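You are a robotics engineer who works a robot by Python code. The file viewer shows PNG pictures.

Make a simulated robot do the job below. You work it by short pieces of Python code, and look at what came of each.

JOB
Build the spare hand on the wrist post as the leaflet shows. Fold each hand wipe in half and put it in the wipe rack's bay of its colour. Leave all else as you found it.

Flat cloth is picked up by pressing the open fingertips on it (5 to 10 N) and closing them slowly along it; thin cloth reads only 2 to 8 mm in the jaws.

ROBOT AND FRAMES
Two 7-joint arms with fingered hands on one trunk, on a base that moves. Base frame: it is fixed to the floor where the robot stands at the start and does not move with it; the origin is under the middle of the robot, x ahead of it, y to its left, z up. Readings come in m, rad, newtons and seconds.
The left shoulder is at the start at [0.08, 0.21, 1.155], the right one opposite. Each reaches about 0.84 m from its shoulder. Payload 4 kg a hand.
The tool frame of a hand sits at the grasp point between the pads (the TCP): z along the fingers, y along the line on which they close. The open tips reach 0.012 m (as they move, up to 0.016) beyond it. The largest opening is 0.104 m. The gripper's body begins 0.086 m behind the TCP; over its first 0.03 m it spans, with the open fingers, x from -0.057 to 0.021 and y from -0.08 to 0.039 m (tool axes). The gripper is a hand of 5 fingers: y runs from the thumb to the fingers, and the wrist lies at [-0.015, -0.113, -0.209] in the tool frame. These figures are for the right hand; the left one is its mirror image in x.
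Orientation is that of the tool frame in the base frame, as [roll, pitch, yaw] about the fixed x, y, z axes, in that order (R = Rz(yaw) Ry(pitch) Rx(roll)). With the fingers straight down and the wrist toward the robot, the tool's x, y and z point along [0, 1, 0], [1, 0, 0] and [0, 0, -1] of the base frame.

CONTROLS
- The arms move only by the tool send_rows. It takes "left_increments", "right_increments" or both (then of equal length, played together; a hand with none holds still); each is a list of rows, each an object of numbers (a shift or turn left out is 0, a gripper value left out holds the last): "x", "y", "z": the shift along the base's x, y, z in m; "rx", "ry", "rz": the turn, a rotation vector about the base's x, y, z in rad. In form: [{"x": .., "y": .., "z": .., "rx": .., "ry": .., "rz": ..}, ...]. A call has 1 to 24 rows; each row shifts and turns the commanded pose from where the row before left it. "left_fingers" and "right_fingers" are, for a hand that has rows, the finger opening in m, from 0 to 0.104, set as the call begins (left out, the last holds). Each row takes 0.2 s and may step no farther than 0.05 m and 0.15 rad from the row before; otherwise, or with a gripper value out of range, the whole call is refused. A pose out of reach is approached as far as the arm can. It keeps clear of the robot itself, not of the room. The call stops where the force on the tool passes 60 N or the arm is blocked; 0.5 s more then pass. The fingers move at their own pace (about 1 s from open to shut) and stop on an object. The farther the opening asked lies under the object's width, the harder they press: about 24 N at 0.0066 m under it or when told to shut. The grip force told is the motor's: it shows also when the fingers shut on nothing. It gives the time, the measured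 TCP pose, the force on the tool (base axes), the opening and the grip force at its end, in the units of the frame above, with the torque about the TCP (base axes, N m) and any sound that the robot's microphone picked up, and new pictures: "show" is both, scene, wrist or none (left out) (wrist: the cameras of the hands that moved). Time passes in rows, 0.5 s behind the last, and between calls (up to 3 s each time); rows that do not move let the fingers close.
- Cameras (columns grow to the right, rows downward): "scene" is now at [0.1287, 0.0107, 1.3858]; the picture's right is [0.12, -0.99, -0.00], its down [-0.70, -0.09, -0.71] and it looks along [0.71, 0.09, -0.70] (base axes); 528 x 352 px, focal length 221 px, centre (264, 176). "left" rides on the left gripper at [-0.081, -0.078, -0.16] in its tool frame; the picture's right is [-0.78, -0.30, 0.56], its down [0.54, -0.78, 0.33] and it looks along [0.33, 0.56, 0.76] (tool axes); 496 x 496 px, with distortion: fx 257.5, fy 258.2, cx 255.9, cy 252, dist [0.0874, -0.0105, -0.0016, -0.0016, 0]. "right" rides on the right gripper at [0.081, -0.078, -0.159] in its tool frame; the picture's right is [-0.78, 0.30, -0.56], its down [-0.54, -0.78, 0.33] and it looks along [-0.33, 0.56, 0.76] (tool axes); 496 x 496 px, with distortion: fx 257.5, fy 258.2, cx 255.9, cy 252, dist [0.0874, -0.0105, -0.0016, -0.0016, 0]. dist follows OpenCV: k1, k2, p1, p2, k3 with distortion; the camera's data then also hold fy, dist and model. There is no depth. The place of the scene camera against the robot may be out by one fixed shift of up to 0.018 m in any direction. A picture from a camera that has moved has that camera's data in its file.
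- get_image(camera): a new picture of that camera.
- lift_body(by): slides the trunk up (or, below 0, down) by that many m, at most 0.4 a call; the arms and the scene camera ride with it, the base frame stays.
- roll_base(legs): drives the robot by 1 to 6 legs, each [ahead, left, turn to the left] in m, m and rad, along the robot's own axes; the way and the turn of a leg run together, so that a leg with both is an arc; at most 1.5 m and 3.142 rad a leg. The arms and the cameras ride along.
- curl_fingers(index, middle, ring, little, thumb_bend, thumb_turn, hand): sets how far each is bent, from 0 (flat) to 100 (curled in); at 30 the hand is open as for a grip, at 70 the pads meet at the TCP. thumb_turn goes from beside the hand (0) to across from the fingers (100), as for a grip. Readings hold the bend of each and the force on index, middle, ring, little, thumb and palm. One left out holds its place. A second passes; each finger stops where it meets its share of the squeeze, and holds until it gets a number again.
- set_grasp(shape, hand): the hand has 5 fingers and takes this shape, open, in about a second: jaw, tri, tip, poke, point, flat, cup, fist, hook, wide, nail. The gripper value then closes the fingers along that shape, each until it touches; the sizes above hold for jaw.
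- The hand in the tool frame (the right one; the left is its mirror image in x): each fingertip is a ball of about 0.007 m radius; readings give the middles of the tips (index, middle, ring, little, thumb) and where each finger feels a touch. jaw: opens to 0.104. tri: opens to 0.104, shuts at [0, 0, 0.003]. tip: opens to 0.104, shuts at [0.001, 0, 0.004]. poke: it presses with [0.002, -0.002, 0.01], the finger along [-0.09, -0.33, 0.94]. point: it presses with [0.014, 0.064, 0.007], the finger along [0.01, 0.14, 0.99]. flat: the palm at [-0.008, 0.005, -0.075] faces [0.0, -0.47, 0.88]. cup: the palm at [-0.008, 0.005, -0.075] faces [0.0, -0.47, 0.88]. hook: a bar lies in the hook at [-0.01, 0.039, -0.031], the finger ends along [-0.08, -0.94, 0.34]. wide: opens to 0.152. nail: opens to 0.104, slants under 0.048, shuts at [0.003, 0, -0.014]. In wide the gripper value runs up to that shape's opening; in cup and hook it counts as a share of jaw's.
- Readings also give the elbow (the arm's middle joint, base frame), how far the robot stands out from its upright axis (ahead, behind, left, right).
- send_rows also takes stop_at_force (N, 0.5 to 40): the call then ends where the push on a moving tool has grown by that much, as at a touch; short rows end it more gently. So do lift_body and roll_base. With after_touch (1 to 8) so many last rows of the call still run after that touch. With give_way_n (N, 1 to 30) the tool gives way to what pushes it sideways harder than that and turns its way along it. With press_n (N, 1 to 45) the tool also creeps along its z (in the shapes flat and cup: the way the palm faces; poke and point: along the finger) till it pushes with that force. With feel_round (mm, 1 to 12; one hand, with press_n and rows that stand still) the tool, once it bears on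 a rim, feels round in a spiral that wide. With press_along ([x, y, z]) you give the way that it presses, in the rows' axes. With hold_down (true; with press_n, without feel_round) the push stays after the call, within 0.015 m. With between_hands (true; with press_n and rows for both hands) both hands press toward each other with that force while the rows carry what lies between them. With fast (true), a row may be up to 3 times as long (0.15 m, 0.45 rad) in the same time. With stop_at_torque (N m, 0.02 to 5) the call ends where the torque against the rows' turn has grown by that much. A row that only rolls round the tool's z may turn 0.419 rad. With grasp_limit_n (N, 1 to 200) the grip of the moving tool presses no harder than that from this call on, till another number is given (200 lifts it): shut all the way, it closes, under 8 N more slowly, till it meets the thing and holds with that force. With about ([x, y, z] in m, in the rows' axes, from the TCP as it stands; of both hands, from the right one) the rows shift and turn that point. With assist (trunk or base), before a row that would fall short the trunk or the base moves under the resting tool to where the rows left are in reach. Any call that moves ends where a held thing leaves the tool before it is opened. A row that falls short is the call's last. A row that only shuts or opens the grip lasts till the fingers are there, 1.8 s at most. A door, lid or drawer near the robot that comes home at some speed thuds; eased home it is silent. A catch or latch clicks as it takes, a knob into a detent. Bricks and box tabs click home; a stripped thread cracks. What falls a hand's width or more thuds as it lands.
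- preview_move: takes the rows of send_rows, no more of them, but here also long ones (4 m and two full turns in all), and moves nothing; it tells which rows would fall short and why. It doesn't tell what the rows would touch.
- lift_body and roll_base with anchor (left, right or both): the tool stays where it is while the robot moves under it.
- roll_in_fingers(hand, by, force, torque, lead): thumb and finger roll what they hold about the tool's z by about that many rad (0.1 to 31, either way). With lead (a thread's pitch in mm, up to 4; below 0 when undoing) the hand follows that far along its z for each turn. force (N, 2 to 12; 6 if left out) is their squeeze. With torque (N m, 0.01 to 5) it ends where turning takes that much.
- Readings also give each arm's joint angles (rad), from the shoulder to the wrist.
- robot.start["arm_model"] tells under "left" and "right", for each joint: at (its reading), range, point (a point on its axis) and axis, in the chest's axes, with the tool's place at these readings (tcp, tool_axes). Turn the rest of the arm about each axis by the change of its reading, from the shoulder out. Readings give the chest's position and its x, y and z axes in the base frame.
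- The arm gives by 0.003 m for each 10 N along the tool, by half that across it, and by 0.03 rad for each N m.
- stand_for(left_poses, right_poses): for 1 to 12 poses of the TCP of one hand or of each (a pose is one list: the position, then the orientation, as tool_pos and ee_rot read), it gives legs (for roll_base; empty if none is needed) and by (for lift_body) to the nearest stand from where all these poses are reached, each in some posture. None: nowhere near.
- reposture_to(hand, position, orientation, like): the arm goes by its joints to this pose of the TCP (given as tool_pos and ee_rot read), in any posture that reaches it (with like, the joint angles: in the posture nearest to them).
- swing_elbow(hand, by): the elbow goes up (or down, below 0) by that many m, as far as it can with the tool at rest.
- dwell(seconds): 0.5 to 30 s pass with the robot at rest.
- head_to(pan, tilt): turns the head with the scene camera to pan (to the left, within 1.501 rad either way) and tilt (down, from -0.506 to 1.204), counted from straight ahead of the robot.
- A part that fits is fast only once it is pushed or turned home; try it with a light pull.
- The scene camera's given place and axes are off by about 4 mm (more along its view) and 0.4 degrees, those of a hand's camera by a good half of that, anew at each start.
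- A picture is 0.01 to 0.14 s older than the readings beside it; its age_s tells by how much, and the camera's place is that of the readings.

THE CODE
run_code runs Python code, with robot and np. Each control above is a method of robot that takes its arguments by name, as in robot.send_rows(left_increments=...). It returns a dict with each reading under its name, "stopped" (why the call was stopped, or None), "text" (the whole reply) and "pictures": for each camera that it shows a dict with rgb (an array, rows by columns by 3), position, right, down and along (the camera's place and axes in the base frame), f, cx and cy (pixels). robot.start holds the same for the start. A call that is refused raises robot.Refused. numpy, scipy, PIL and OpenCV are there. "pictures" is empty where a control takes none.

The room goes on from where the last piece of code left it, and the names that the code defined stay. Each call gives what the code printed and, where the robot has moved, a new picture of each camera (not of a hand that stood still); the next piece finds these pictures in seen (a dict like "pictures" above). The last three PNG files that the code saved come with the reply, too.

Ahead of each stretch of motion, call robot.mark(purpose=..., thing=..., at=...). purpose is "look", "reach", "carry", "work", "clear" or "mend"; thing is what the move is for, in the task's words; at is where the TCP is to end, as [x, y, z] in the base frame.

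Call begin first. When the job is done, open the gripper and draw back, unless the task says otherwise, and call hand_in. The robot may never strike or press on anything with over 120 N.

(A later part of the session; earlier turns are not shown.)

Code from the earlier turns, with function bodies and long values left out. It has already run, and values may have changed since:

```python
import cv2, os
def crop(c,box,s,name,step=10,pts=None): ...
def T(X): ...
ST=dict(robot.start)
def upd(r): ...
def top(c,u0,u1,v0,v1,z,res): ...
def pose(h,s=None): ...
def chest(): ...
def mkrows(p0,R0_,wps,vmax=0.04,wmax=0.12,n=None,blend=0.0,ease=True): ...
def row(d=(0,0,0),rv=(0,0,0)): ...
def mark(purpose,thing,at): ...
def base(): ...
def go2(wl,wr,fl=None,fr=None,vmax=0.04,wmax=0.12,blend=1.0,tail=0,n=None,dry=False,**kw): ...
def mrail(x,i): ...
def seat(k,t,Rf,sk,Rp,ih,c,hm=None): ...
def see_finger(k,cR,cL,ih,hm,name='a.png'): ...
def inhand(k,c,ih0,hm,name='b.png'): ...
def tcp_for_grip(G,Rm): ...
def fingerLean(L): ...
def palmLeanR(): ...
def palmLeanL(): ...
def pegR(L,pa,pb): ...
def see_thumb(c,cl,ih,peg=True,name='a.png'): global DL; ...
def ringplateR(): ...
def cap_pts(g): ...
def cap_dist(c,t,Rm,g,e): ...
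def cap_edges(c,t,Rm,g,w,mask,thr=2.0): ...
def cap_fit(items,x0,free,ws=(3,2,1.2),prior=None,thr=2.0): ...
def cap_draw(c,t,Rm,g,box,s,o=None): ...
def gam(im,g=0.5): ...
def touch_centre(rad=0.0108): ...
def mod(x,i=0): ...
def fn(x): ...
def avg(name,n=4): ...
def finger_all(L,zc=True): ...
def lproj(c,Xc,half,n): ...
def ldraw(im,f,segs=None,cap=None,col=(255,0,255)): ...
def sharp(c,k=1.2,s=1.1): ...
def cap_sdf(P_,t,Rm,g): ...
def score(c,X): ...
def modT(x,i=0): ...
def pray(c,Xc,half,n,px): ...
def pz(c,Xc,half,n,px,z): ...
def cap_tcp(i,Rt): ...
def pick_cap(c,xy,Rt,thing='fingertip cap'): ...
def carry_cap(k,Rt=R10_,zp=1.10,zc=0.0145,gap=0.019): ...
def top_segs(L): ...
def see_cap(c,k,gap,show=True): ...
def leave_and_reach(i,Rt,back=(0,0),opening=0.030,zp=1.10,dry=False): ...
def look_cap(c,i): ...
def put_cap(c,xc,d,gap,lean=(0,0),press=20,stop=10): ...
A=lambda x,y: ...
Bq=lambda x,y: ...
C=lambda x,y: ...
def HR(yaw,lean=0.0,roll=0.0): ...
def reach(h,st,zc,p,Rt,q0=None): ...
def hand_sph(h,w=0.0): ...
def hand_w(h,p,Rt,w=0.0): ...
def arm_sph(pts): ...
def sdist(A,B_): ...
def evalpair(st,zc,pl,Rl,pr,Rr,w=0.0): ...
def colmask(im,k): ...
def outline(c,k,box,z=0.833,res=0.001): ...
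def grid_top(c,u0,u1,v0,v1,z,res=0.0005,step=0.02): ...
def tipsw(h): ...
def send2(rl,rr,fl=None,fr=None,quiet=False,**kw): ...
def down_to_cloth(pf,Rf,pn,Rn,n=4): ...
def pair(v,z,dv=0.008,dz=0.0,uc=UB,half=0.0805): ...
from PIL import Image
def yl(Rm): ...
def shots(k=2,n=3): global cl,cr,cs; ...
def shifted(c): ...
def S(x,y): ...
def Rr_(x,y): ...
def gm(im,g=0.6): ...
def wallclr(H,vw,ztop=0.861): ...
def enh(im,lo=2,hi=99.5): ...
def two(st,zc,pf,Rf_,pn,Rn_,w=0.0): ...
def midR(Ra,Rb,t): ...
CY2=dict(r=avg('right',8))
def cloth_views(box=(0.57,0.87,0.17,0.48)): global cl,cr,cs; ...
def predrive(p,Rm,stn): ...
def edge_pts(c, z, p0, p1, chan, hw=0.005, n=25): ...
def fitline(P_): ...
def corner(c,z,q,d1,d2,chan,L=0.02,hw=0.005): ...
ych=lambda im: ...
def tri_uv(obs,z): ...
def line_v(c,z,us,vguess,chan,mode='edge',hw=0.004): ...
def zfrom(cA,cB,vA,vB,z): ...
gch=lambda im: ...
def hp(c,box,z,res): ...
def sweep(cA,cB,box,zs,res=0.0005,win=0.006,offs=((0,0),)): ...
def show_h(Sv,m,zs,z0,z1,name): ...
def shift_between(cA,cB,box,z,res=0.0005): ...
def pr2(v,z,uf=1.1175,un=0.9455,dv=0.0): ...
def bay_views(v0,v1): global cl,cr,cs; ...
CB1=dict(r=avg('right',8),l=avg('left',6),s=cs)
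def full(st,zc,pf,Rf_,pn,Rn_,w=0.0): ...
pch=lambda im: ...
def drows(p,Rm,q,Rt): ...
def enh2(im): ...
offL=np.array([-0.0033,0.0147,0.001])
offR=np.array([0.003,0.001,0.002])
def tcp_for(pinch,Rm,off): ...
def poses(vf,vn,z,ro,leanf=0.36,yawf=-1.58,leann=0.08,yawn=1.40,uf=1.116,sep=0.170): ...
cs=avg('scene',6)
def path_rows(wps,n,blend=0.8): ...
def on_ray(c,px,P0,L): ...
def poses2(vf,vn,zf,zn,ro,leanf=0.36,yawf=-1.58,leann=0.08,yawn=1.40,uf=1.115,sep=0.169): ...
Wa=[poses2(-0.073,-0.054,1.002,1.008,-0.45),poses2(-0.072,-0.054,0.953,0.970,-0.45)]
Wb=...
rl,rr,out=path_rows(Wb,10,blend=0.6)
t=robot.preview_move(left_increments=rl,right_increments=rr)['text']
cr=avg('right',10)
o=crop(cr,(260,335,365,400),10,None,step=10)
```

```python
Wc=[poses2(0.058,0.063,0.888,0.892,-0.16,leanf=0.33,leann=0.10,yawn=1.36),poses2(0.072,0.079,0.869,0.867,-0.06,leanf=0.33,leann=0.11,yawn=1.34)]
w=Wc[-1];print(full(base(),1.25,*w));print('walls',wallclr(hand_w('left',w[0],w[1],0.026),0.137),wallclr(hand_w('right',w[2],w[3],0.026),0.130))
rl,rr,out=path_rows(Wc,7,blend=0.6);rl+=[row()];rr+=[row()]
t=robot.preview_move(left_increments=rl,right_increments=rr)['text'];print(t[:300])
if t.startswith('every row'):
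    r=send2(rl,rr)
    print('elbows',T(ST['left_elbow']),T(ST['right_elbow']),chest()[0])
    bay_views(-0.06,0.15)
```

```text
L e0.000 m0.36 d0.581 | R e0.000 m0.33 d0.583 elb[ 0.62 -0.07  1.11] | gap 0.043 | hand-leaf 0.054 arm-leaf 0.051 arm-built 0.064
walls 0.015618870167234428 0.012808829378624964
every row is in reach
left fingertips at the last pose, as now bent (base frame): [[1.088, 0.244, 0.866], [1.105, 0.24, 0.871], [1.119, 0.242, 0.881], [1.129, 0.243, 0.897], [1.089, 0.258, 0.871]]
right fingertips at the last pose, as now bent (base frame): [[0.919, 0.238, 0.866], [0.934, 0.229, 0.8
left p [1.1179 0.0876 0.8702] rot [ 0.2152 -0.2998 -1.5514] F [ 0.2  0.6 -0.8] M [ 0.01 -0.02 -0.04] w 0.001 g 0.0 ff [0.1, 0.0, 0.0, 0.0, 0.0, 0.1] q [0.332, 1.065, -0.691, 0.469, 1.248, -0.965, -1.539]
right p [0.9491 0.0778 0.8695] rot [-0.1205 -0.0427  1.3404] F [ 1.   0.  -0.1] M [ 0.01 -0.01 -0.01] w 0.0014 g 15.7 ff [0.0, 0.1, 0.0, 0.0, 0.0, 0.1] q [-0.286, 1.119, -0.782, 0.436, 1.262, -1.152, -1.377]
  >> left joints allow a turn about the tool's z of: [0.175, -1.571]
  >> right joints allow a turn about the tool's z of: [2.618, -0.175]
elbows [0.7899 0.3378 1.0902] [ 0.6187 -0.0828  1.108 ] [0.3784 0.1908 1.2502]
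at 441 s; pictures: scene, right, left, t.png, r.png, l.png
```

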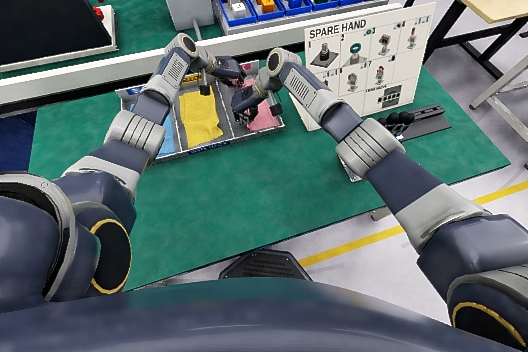

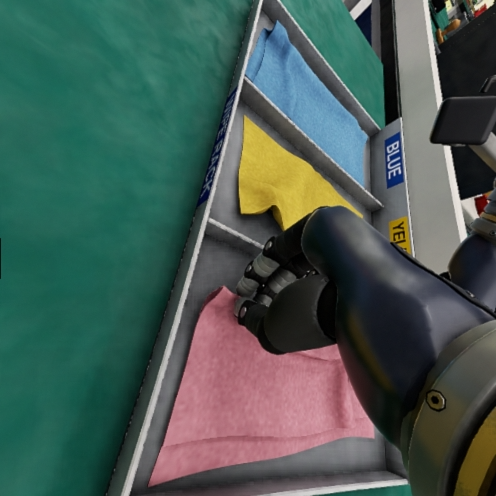

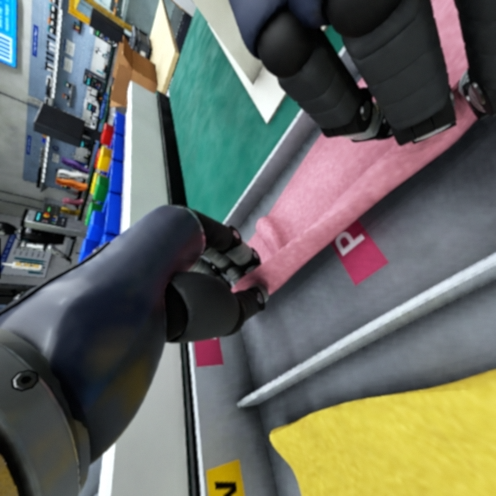

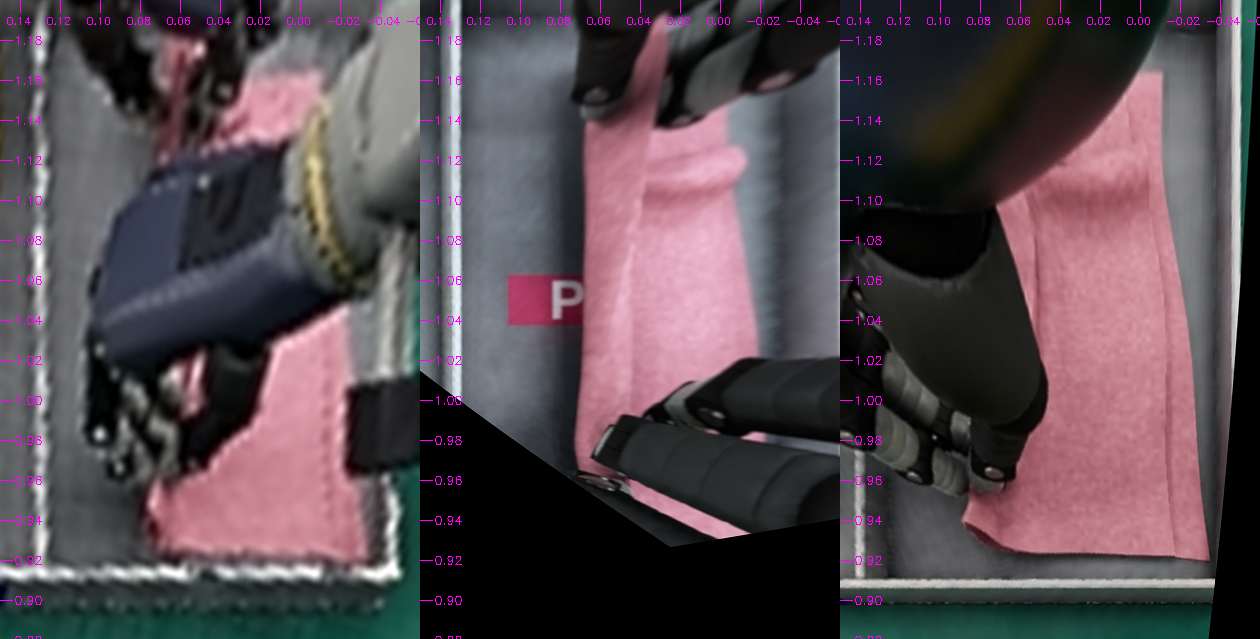

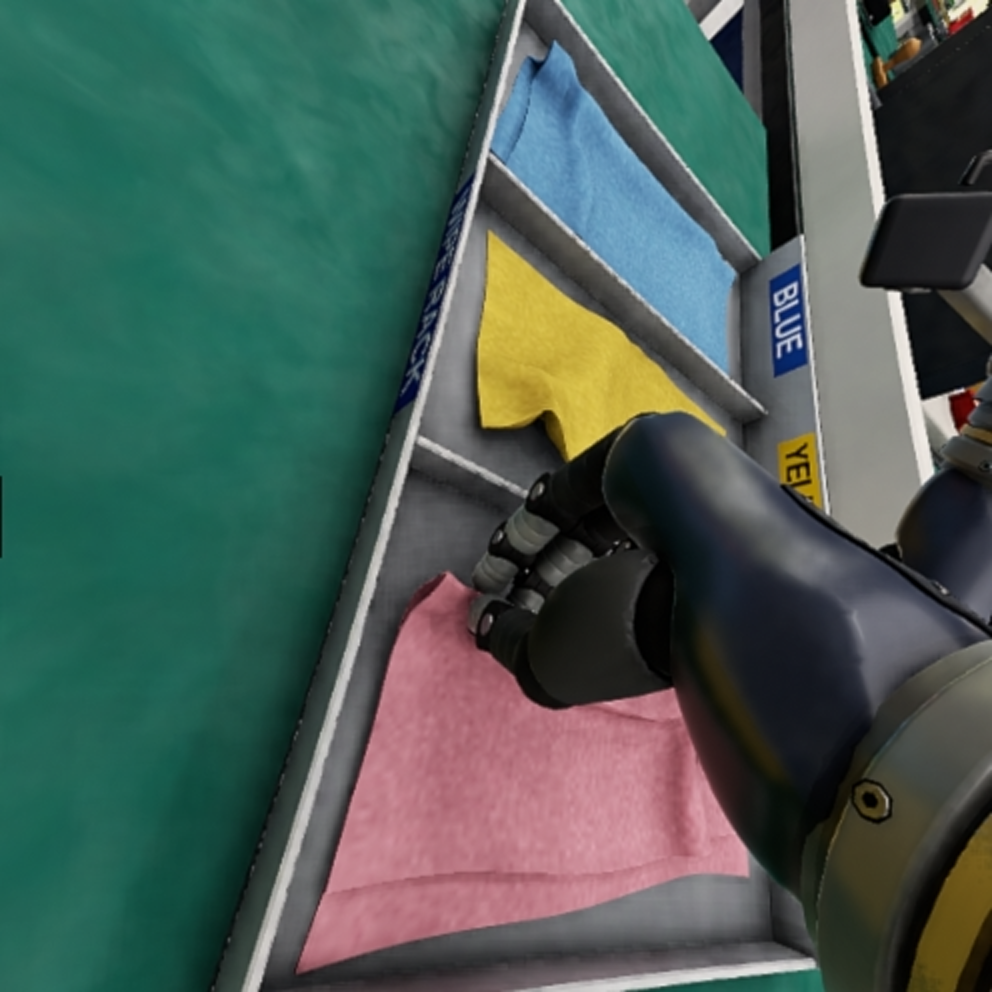

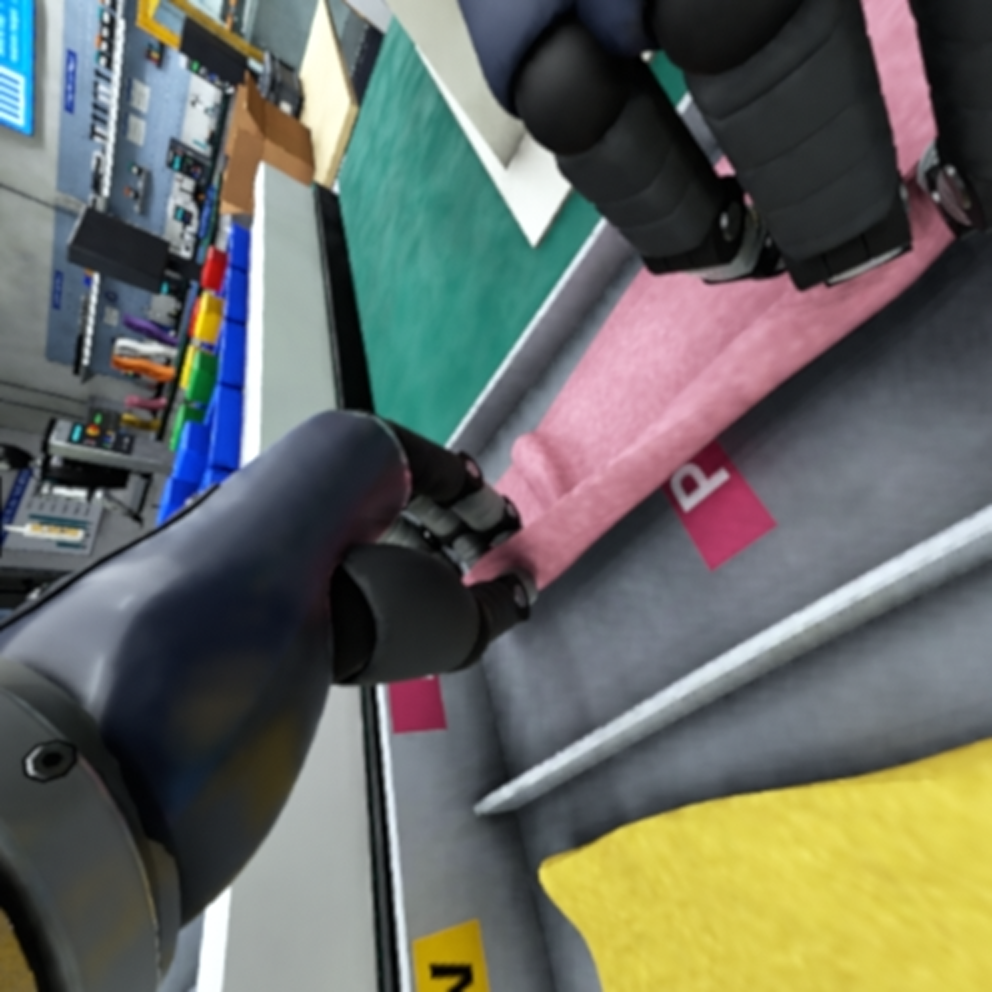

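```python
pl,Rl=pose('left');pr,Rr=pose('right')
mark('clear','pink hand wipe',pl+[-0.03,0.03,0.095])
rl=[row(),row(),row()]+mkrows(pl,Rl,[(pl+[0,0.006,0.025],None),(pl+[-0.03,0.03,0.095],None)],n=7,blend=1.0)
rr=[row(),row(),row()]+mkrows(pr,Rr,[(pr+[0,0.003,0.025],None),(pr+[-0.03,0.03,0.095],None)],n=7,blend=1.0)
r=send2(rl,rr,0.028,0.026,grasp_limit_n=200)
print('elbows',T(ST['left_elbow']),T(ST['right_elbow']),chest()[0])
bay_views(-0.06,0.15)
CP2=dict(r=avg('right',8),l=avg('left',6),s=cs)
```

```text
left p [1.086  0.1165 0.9645] rot [ 0.2152 -0.2998 -1.5514] F [-0.1 -0.4  0.8] M [-0.02 -0.01  0.  ] w 0.0296 g 0.0 ff [0.1, 0.1, 0.0, 0.0, 0.1, 0.0] q [0.545, 1.038, -0.768, 0.948, 1.157, -1.189, -1.229]
right p [0.9192 0.1078 0.9637] rot [-0.1222 -0.0508  1.3384] F [ 0.2  0.2 -0.2] M [-0.   -0.01  0.01] w 0.0252 g 0.2 ff [0.0, 0.1, 0.0, 0.1, 0.0, 0.0] q [-0.18, 1.134, -0.859, 0.864, 1.216, -1.311, -1.026]
  >> left joints allow a turn about the tool's z of: [0.873, -1.571]
  >> right joints allow a turn about the tool's z of: [2.967, -0.524]
elbows [0.7802 0.3891 1.0862] [ 0.6145 -0.1146  1.1138] [0.3783 0.1909 1.2501]
at 444 s; pictures: scene, right, left, t.png, r.png, l.png
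```

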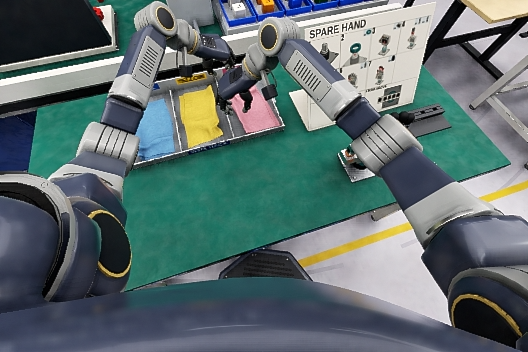

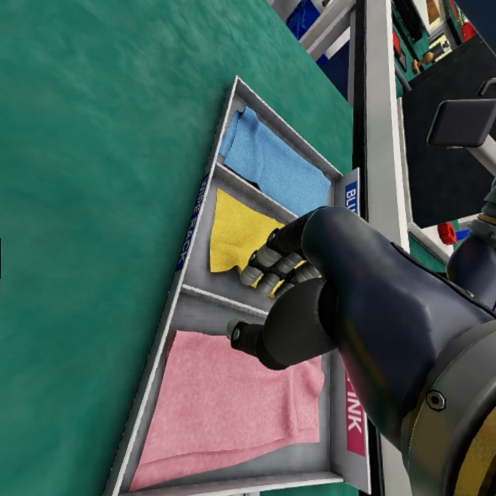

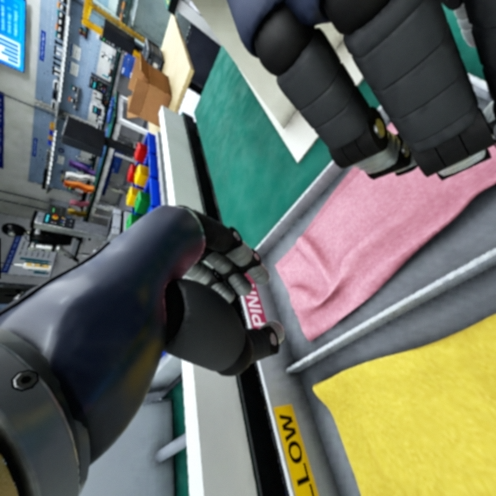

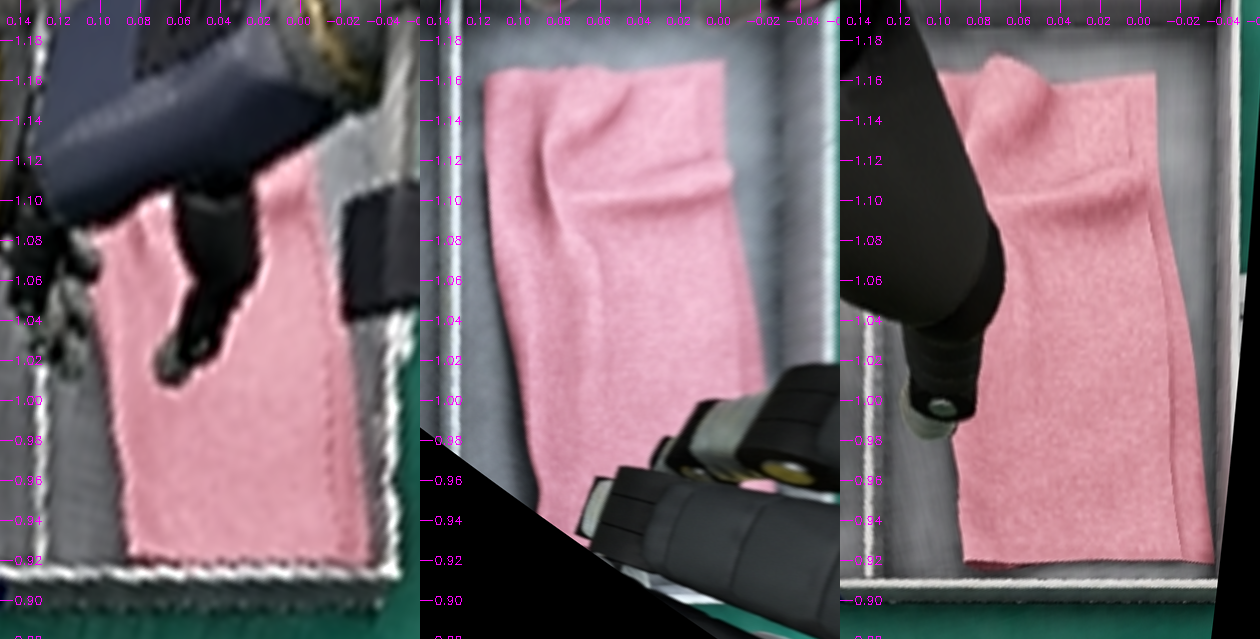

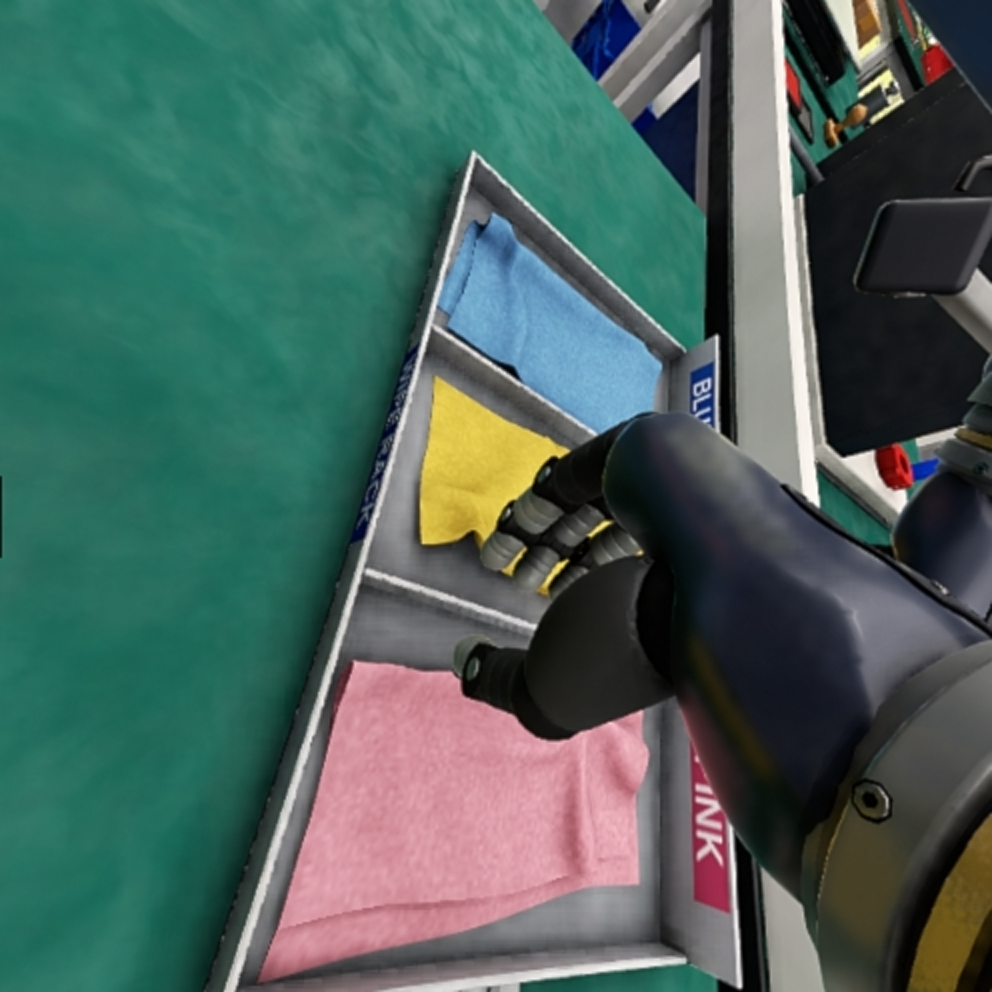

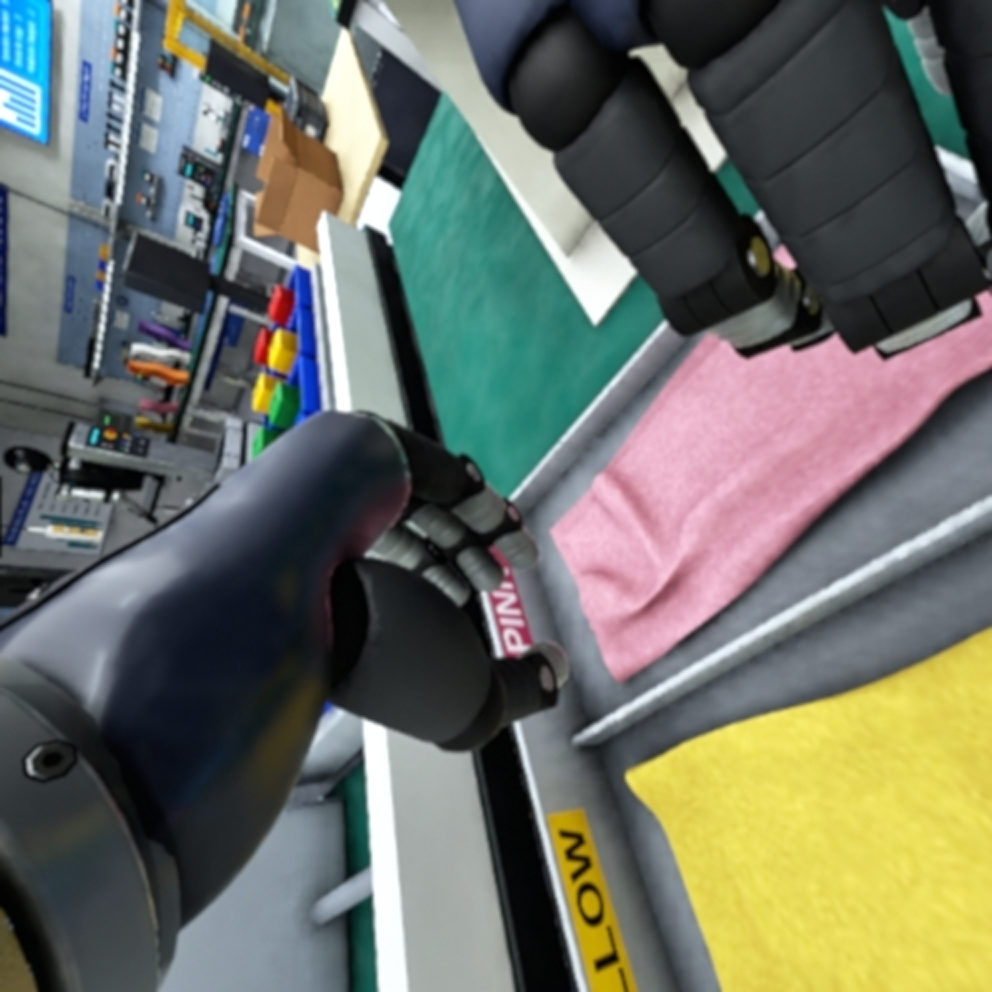

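```python
def hp2(c,box,z,res,chan,thr):
    im=top(c,*box,z,res).astype(np.float32);g=im.sum(-1);m=(chan(im)>thr).astype(np.uint8)
    m=cv2.erode(m,np.ones((5,5),np.uint8)).astype(np.float32)
    lo=cv2.GaussianBlur(g*m,(0,0),0.003/res)/(cv2.GaussianBlur(m,(0,0),0.003/res)+1e-6)
    return (cv2.GaussianBlur(g,(0,0),0.0007/res)-lo)*m,m
def sweep2(cA,cB,box,zs,chan,thr,offs,res=0.0005,win=0.005):
    A_=[hp2(cA,box,z,res,chan,thr) for z in zs];B_=[hp2(cB,box,z,res,chan,thr) for z in zs];outs=[];G=lambda x:cv2.GaussianBlur(x,(0,0),win/res)
    for of in offs:
        Sv=np.array([G(a*np.roll(b,of,(0,1)))/np.sqrt(G(a*a)*G(np.roll(b,of,(0,1))**2)+1e-3) for (a,_),(b,_) in zip(A_,B_)])
        m=(A_[len(zs)//3][1]*B_[len(zs)//3][1])>0;outs.append((Sv.max(0)[m].mean(),of,Sv,m))
    outs.sort(key=lambda t:-t[0]);print([(round(float(o[0]),3),o[1]) for o in outs[:3]]);return outs[0]
zs=np.arange(0.826,0.872,0.001)
def hmap(cA,cB,box,chan,thr,offs):
    sc,of,Sv,m=sweep2(cA,cB,box,zs,chan,thr,offs);Z=zs[Sv.argmax(0)];ok=m&(Sv.max(0)>0.55)
    print('  z pct 10/50/90/99',np.percentile(Z[ok],[10,50,90,99]).round(4),'cover',(ok.sum()/m.sum()).round(2))
    col=cv2.applyColorMap((np.clip((Z-0.83)/0.035,0,1)*255).astype(np.uint8),cv2.COLORMAP_TURBO)[...,::-1]*ok[...,None];return col.astype(np.uint8)
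o1=hmap(CP2['r'],CP2['l'],(0.90,1.19,-0.05,0.13),pch,25,[(i,0) for i in range(-14,15,2)])
o2=hmap(CP2['r'],CY2['r'],(0.90,1.19,0.13,0.31),ych,60,[(i,j) for i in (-6,-3,0,3,6) for j in (-6,-3,0,3)])
o3=hmap(CP2['r'],CB1['r'],(0.90,1.19,0.30,0.48),lambda im:im[...,2]-im[...,0],40,[(i,0) for i in range(-10,11,2)])
Image.fromarray(cv2.resize(np.concatenate([o3,o2,o1],1),None,fx=1.3,fy=1.3,interpolation=cv2.INTER_NEAREST)).save('t.png')
```

```text
[(0.632, (-2, 0)), (0.611, (0, 0)), (0.582, (-4, 0))]
  z pct 10/50/90/99 [0.827 0.829 0.835 0.84 ] cover 0.68
[(0.749, (0, -3)), (0.735, (0, 0)), (0.688, (0, 3))]
  z pct 10/50/90/99 [0.826 0.827 0.838 0.847] cover 0.86
[(0.678, (-2, 0)), (0.655, (-4, 0)), (0.519, (0, 0))]
  z pct 10/50/90/99 [0.833 0.834 0.839 0.848] cover 0.75
at 444 s; pictures: t.png
```

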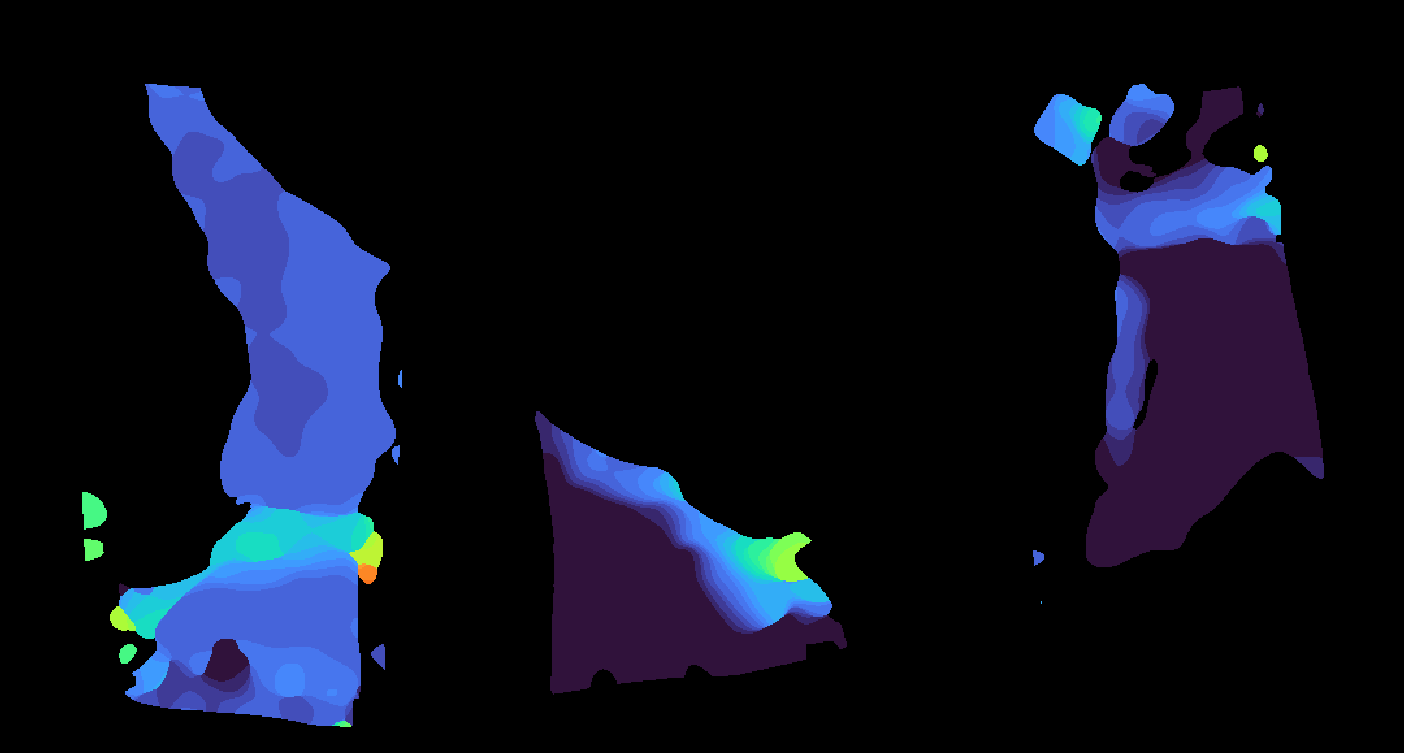

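```python
pl,Rl=pose('left');pr,Rr=pose('right')
eL=np.array([0.82,0.52,1.06]);eR=np.array([0.75,0.26,1.07]);RL_=HR(-1.55,0.15,0);RR_=HR(1.25,0.08,0)
for t in (0.25,0.5,0.75,1.0):
    print(full(base(),1.25,pl+(eL-pl)*t,midR(Rl,RL_,t),pr+(eR-pr)*t,midR(Rr,RR_,t),0.09))
wl=[(eL,RL_)];wr=[(eR,RR_)]
r=go2(wl,wr,vmax=0.042,dry=True)
```

```text
L e0.000 m0.52 d0.447 | R e0.000 m0.65 d0.493 elb[ 0.6  -0.11  1.1 ] | gap 0.036 | hand-leaf 0.178 arm-leaf 0.177 arm-built 0.056
L e0.000 m0.36 d0.396 | R e0.000 m0.62 d0.456 elb[ 0.6  -0.11  1.1 ] | gap 0.031 | hand-leaf 0.237 arm-leaf 0.233 arm-built 0.056
L e0.000 m0.25 d0.375 | R e0.000 m0.55 d0.424 elb[ 0.6  -0.09  1.09] | gap 0.067 | hand-leaf 0.297 arm-leaf 0.277 arm-built 0.065
L e0.000 m0.00 d0.391 | R e0.000 m0.56 d0.398 elb[ 0.62 -0.09  1.11] | gap 0.094 | hand-leaf 0.358 arm-leaf 0.282 arm-built 0.065
13 every row is in reach
left fingertips at the last pose, as now bent (base frame): [[0.725, 0.625, 1.057], [0.742, 0.628, 1.059], [0.758, 0.629, 1.066], [0.77, 0.631, 1.08], [0.723, 0.668, 1.058]]
right fingertips at the last pose, as now bent (base frame): [[0.695, 0.397, 1.067], [0.711, 0.395, 1.068], [0.727, 0.393, 1.073], [0.742, 0.391, 1.087], [0.694, 0.356, 1.067]]
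at 444 s; pictures: scene
```

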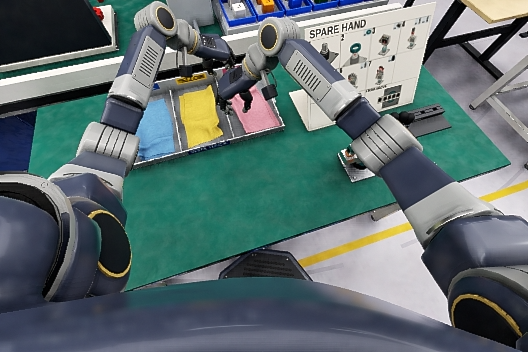

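```python
eL=pl+[-0.05,0.13,0.07];eR=pr+[-0.01,0.03,0.07]
mark('clear','pink hand wipe',eL+[-0.23,0.1,0])
r=go2([(eL,None)],[(eR,None)],0.09,0.09,vmax=0.036)
print('elbows',T(ST['left_elbow']),T(ST['right_elbow']))
r=upd(robot.roll_base(legs=[[-0.25,0,0]]));print(r['stopped'],base())
cs=avg('scene',10);cl=avg('left',6);cr=avg('right',6)
Image.fromarray(cv2.resize(cs['rgb'],None,fx=2.5,fy=2.5,interpolation=cv2.INTER_CUBIC)).save('s.png')
Image.fromarray(cv2.resize(cl['rgb'],None,fx=2,fy=2,interpolation=cv2.INTER_CUBIC)).save('l.png')
Image.fromarray(cv2.resize(cr['rgb'],None,fx=2,fy=2,interpolation=cv2.INTER_CUBIC)).save('r.png')
```

```text
left p [1.036  0.2465 1.0366] rot [ 0.2135 -0.3031 -1.5528] F [ 0.5  0.3 -0.4] M [-0.01  0.04 -0.02] w 0.0899 g 0.0 ff [0.0, 0.0, 0.0, 0.0, 0.1, 0.0] q [0.902, 0.998, -0.723, 1.33, 1.234, -1.515, -1.203]
right p [0.9081 0.1383 1.034 ] rot [-0.1222 -0.0508  1.3384] F [ 0.3 -0.4  0.6] M [ 0.02  0.02 -0.02] w 0.0922 g 0.0 ff [0.1, 0.0, 0.0, 0.0, 0.1, 0.1] q [-0.223, 1.236, -0.827, 0.942, 1.216, -1.412, -0.873]
  >> left joints allow a turn about the tool's z of: [2.094, -4.712]
  >> right joints allow a turn about the tool's z of: [2.967, -0.698]
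elbows [0.7471 0.4722 1.0723] [ 0.6287 -0.1048  1.1429]
None [ 0.1462  0.2947 -0.43  ]
at 448 s; pictures: scene, right, left, s.png, l.png, r.png
```

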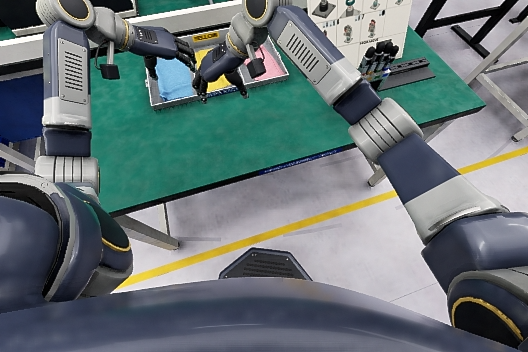

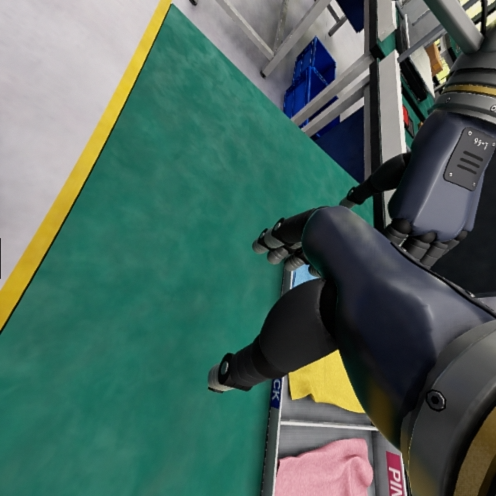

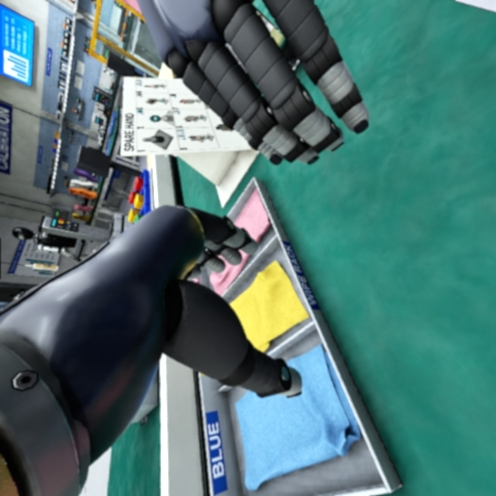

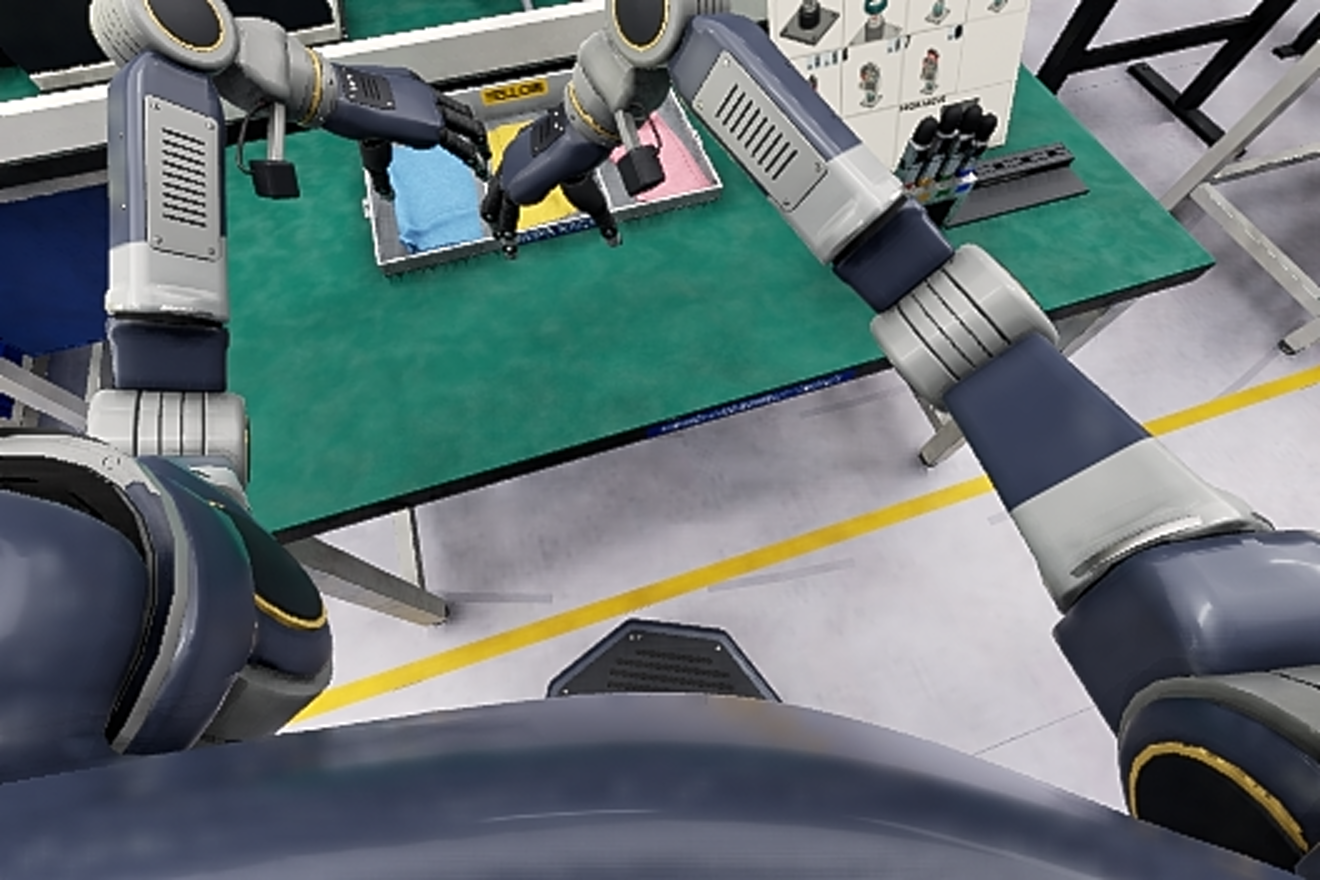

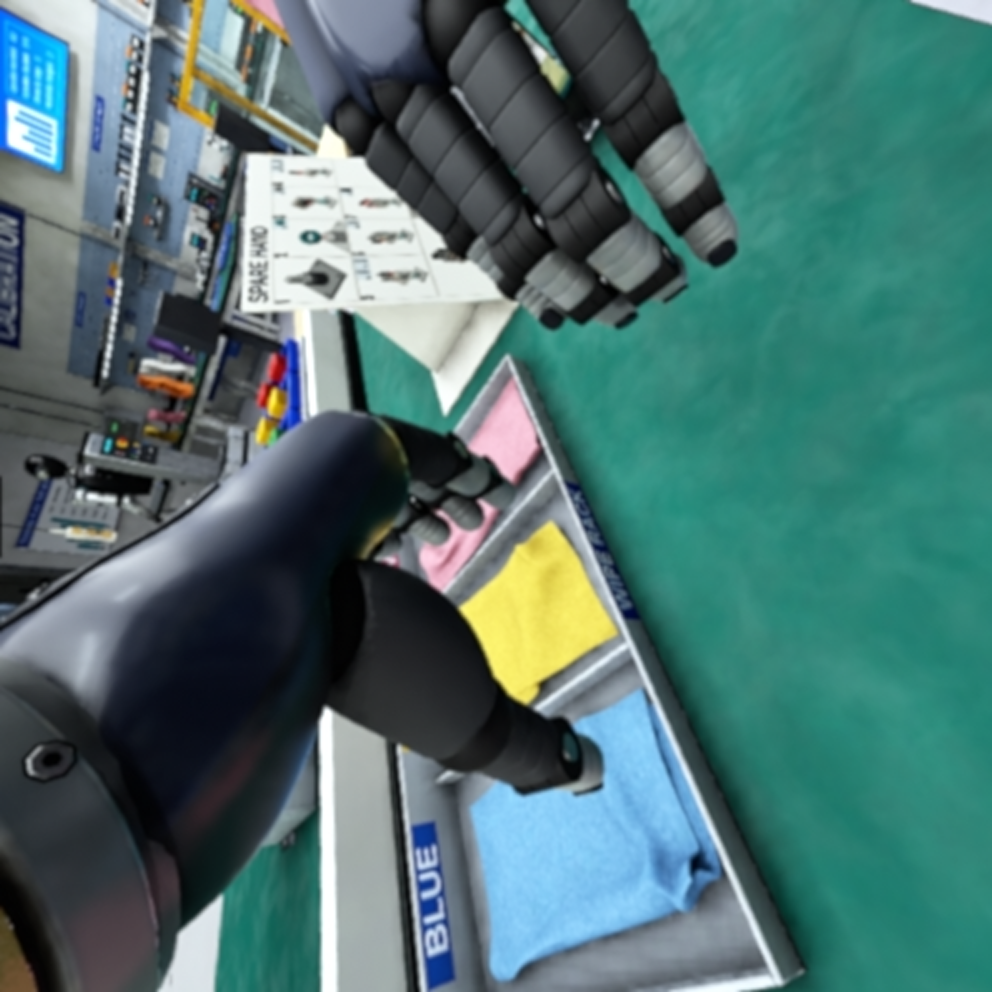

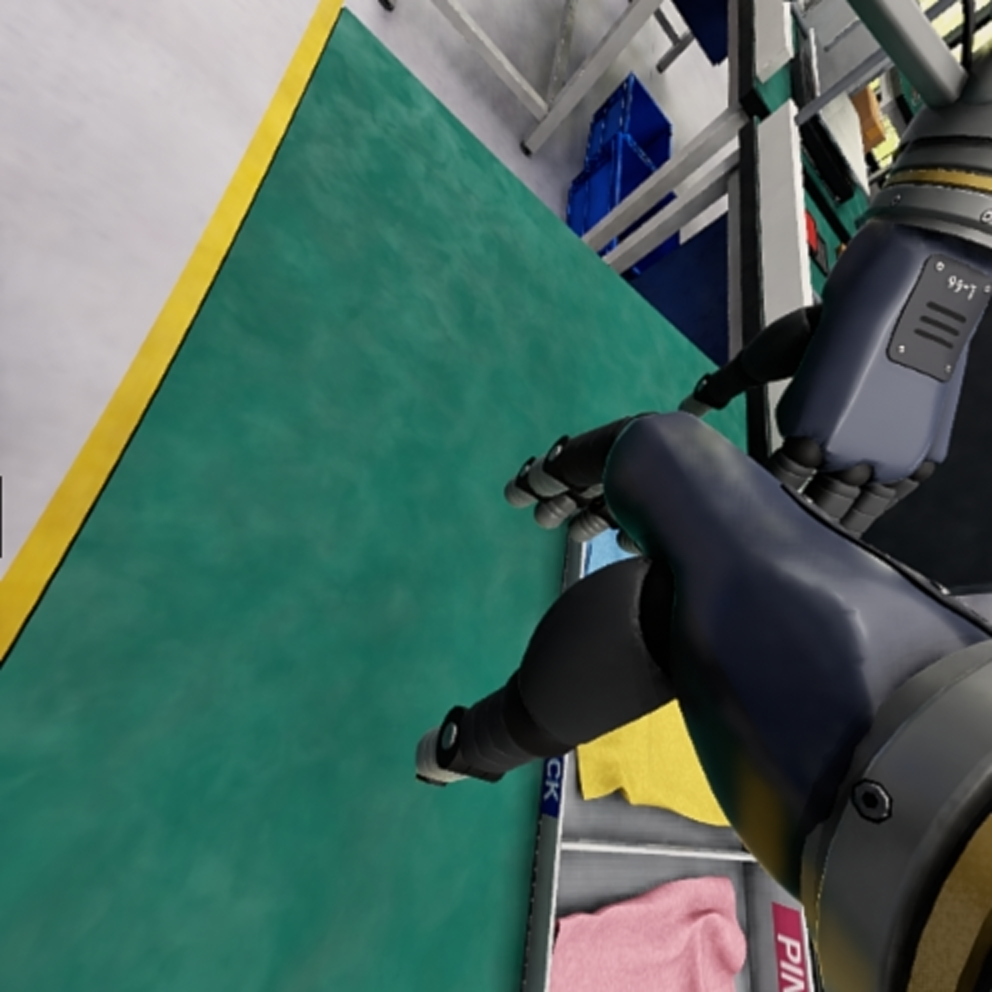

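```python
a=crop(cs,(345,25,445,110),7,None,step=0)
b=crop(CP2['s'],(325,95,425,190),6.263,None,step=0)[:a.shape[0]]
h=min(a.shape[0],b.shape[0]);Image.fromarray(np.concatenate([a[:h],b[:h]],1)).save('s.png')
Image.fromarray(crop(cl,(230,0,330,90),8,None,step=0)).save('l.png')
```

```text
at 448 s; pictures: s.png, l.png
```

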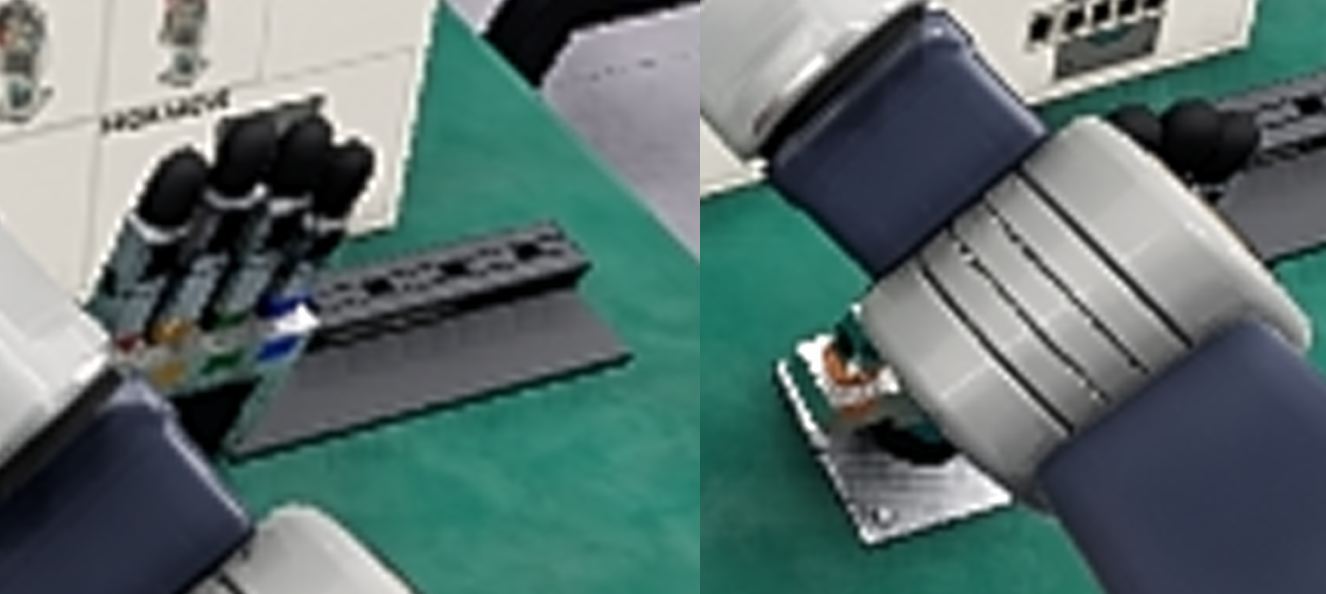

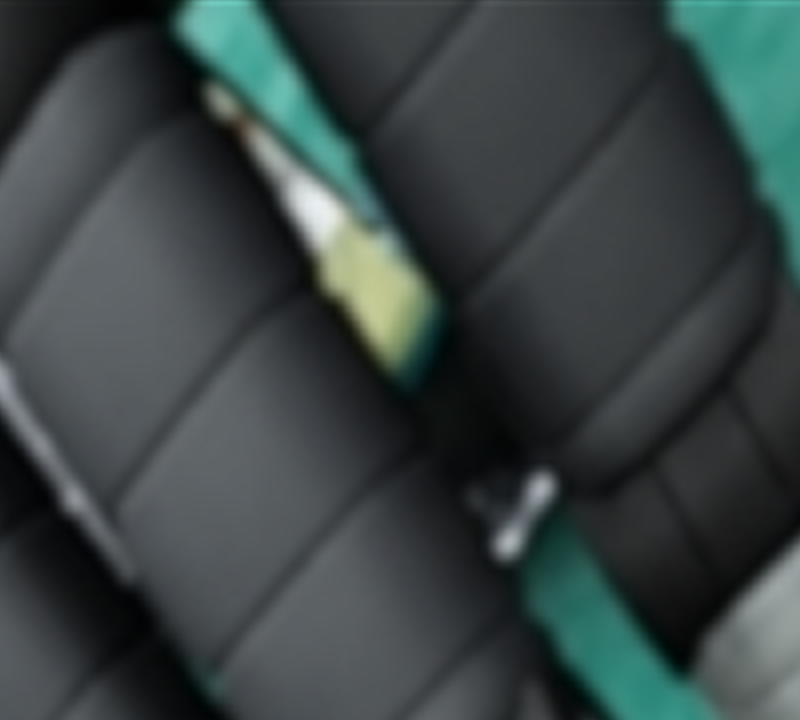

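Request:
hand_in()

```text
Handed in.
```

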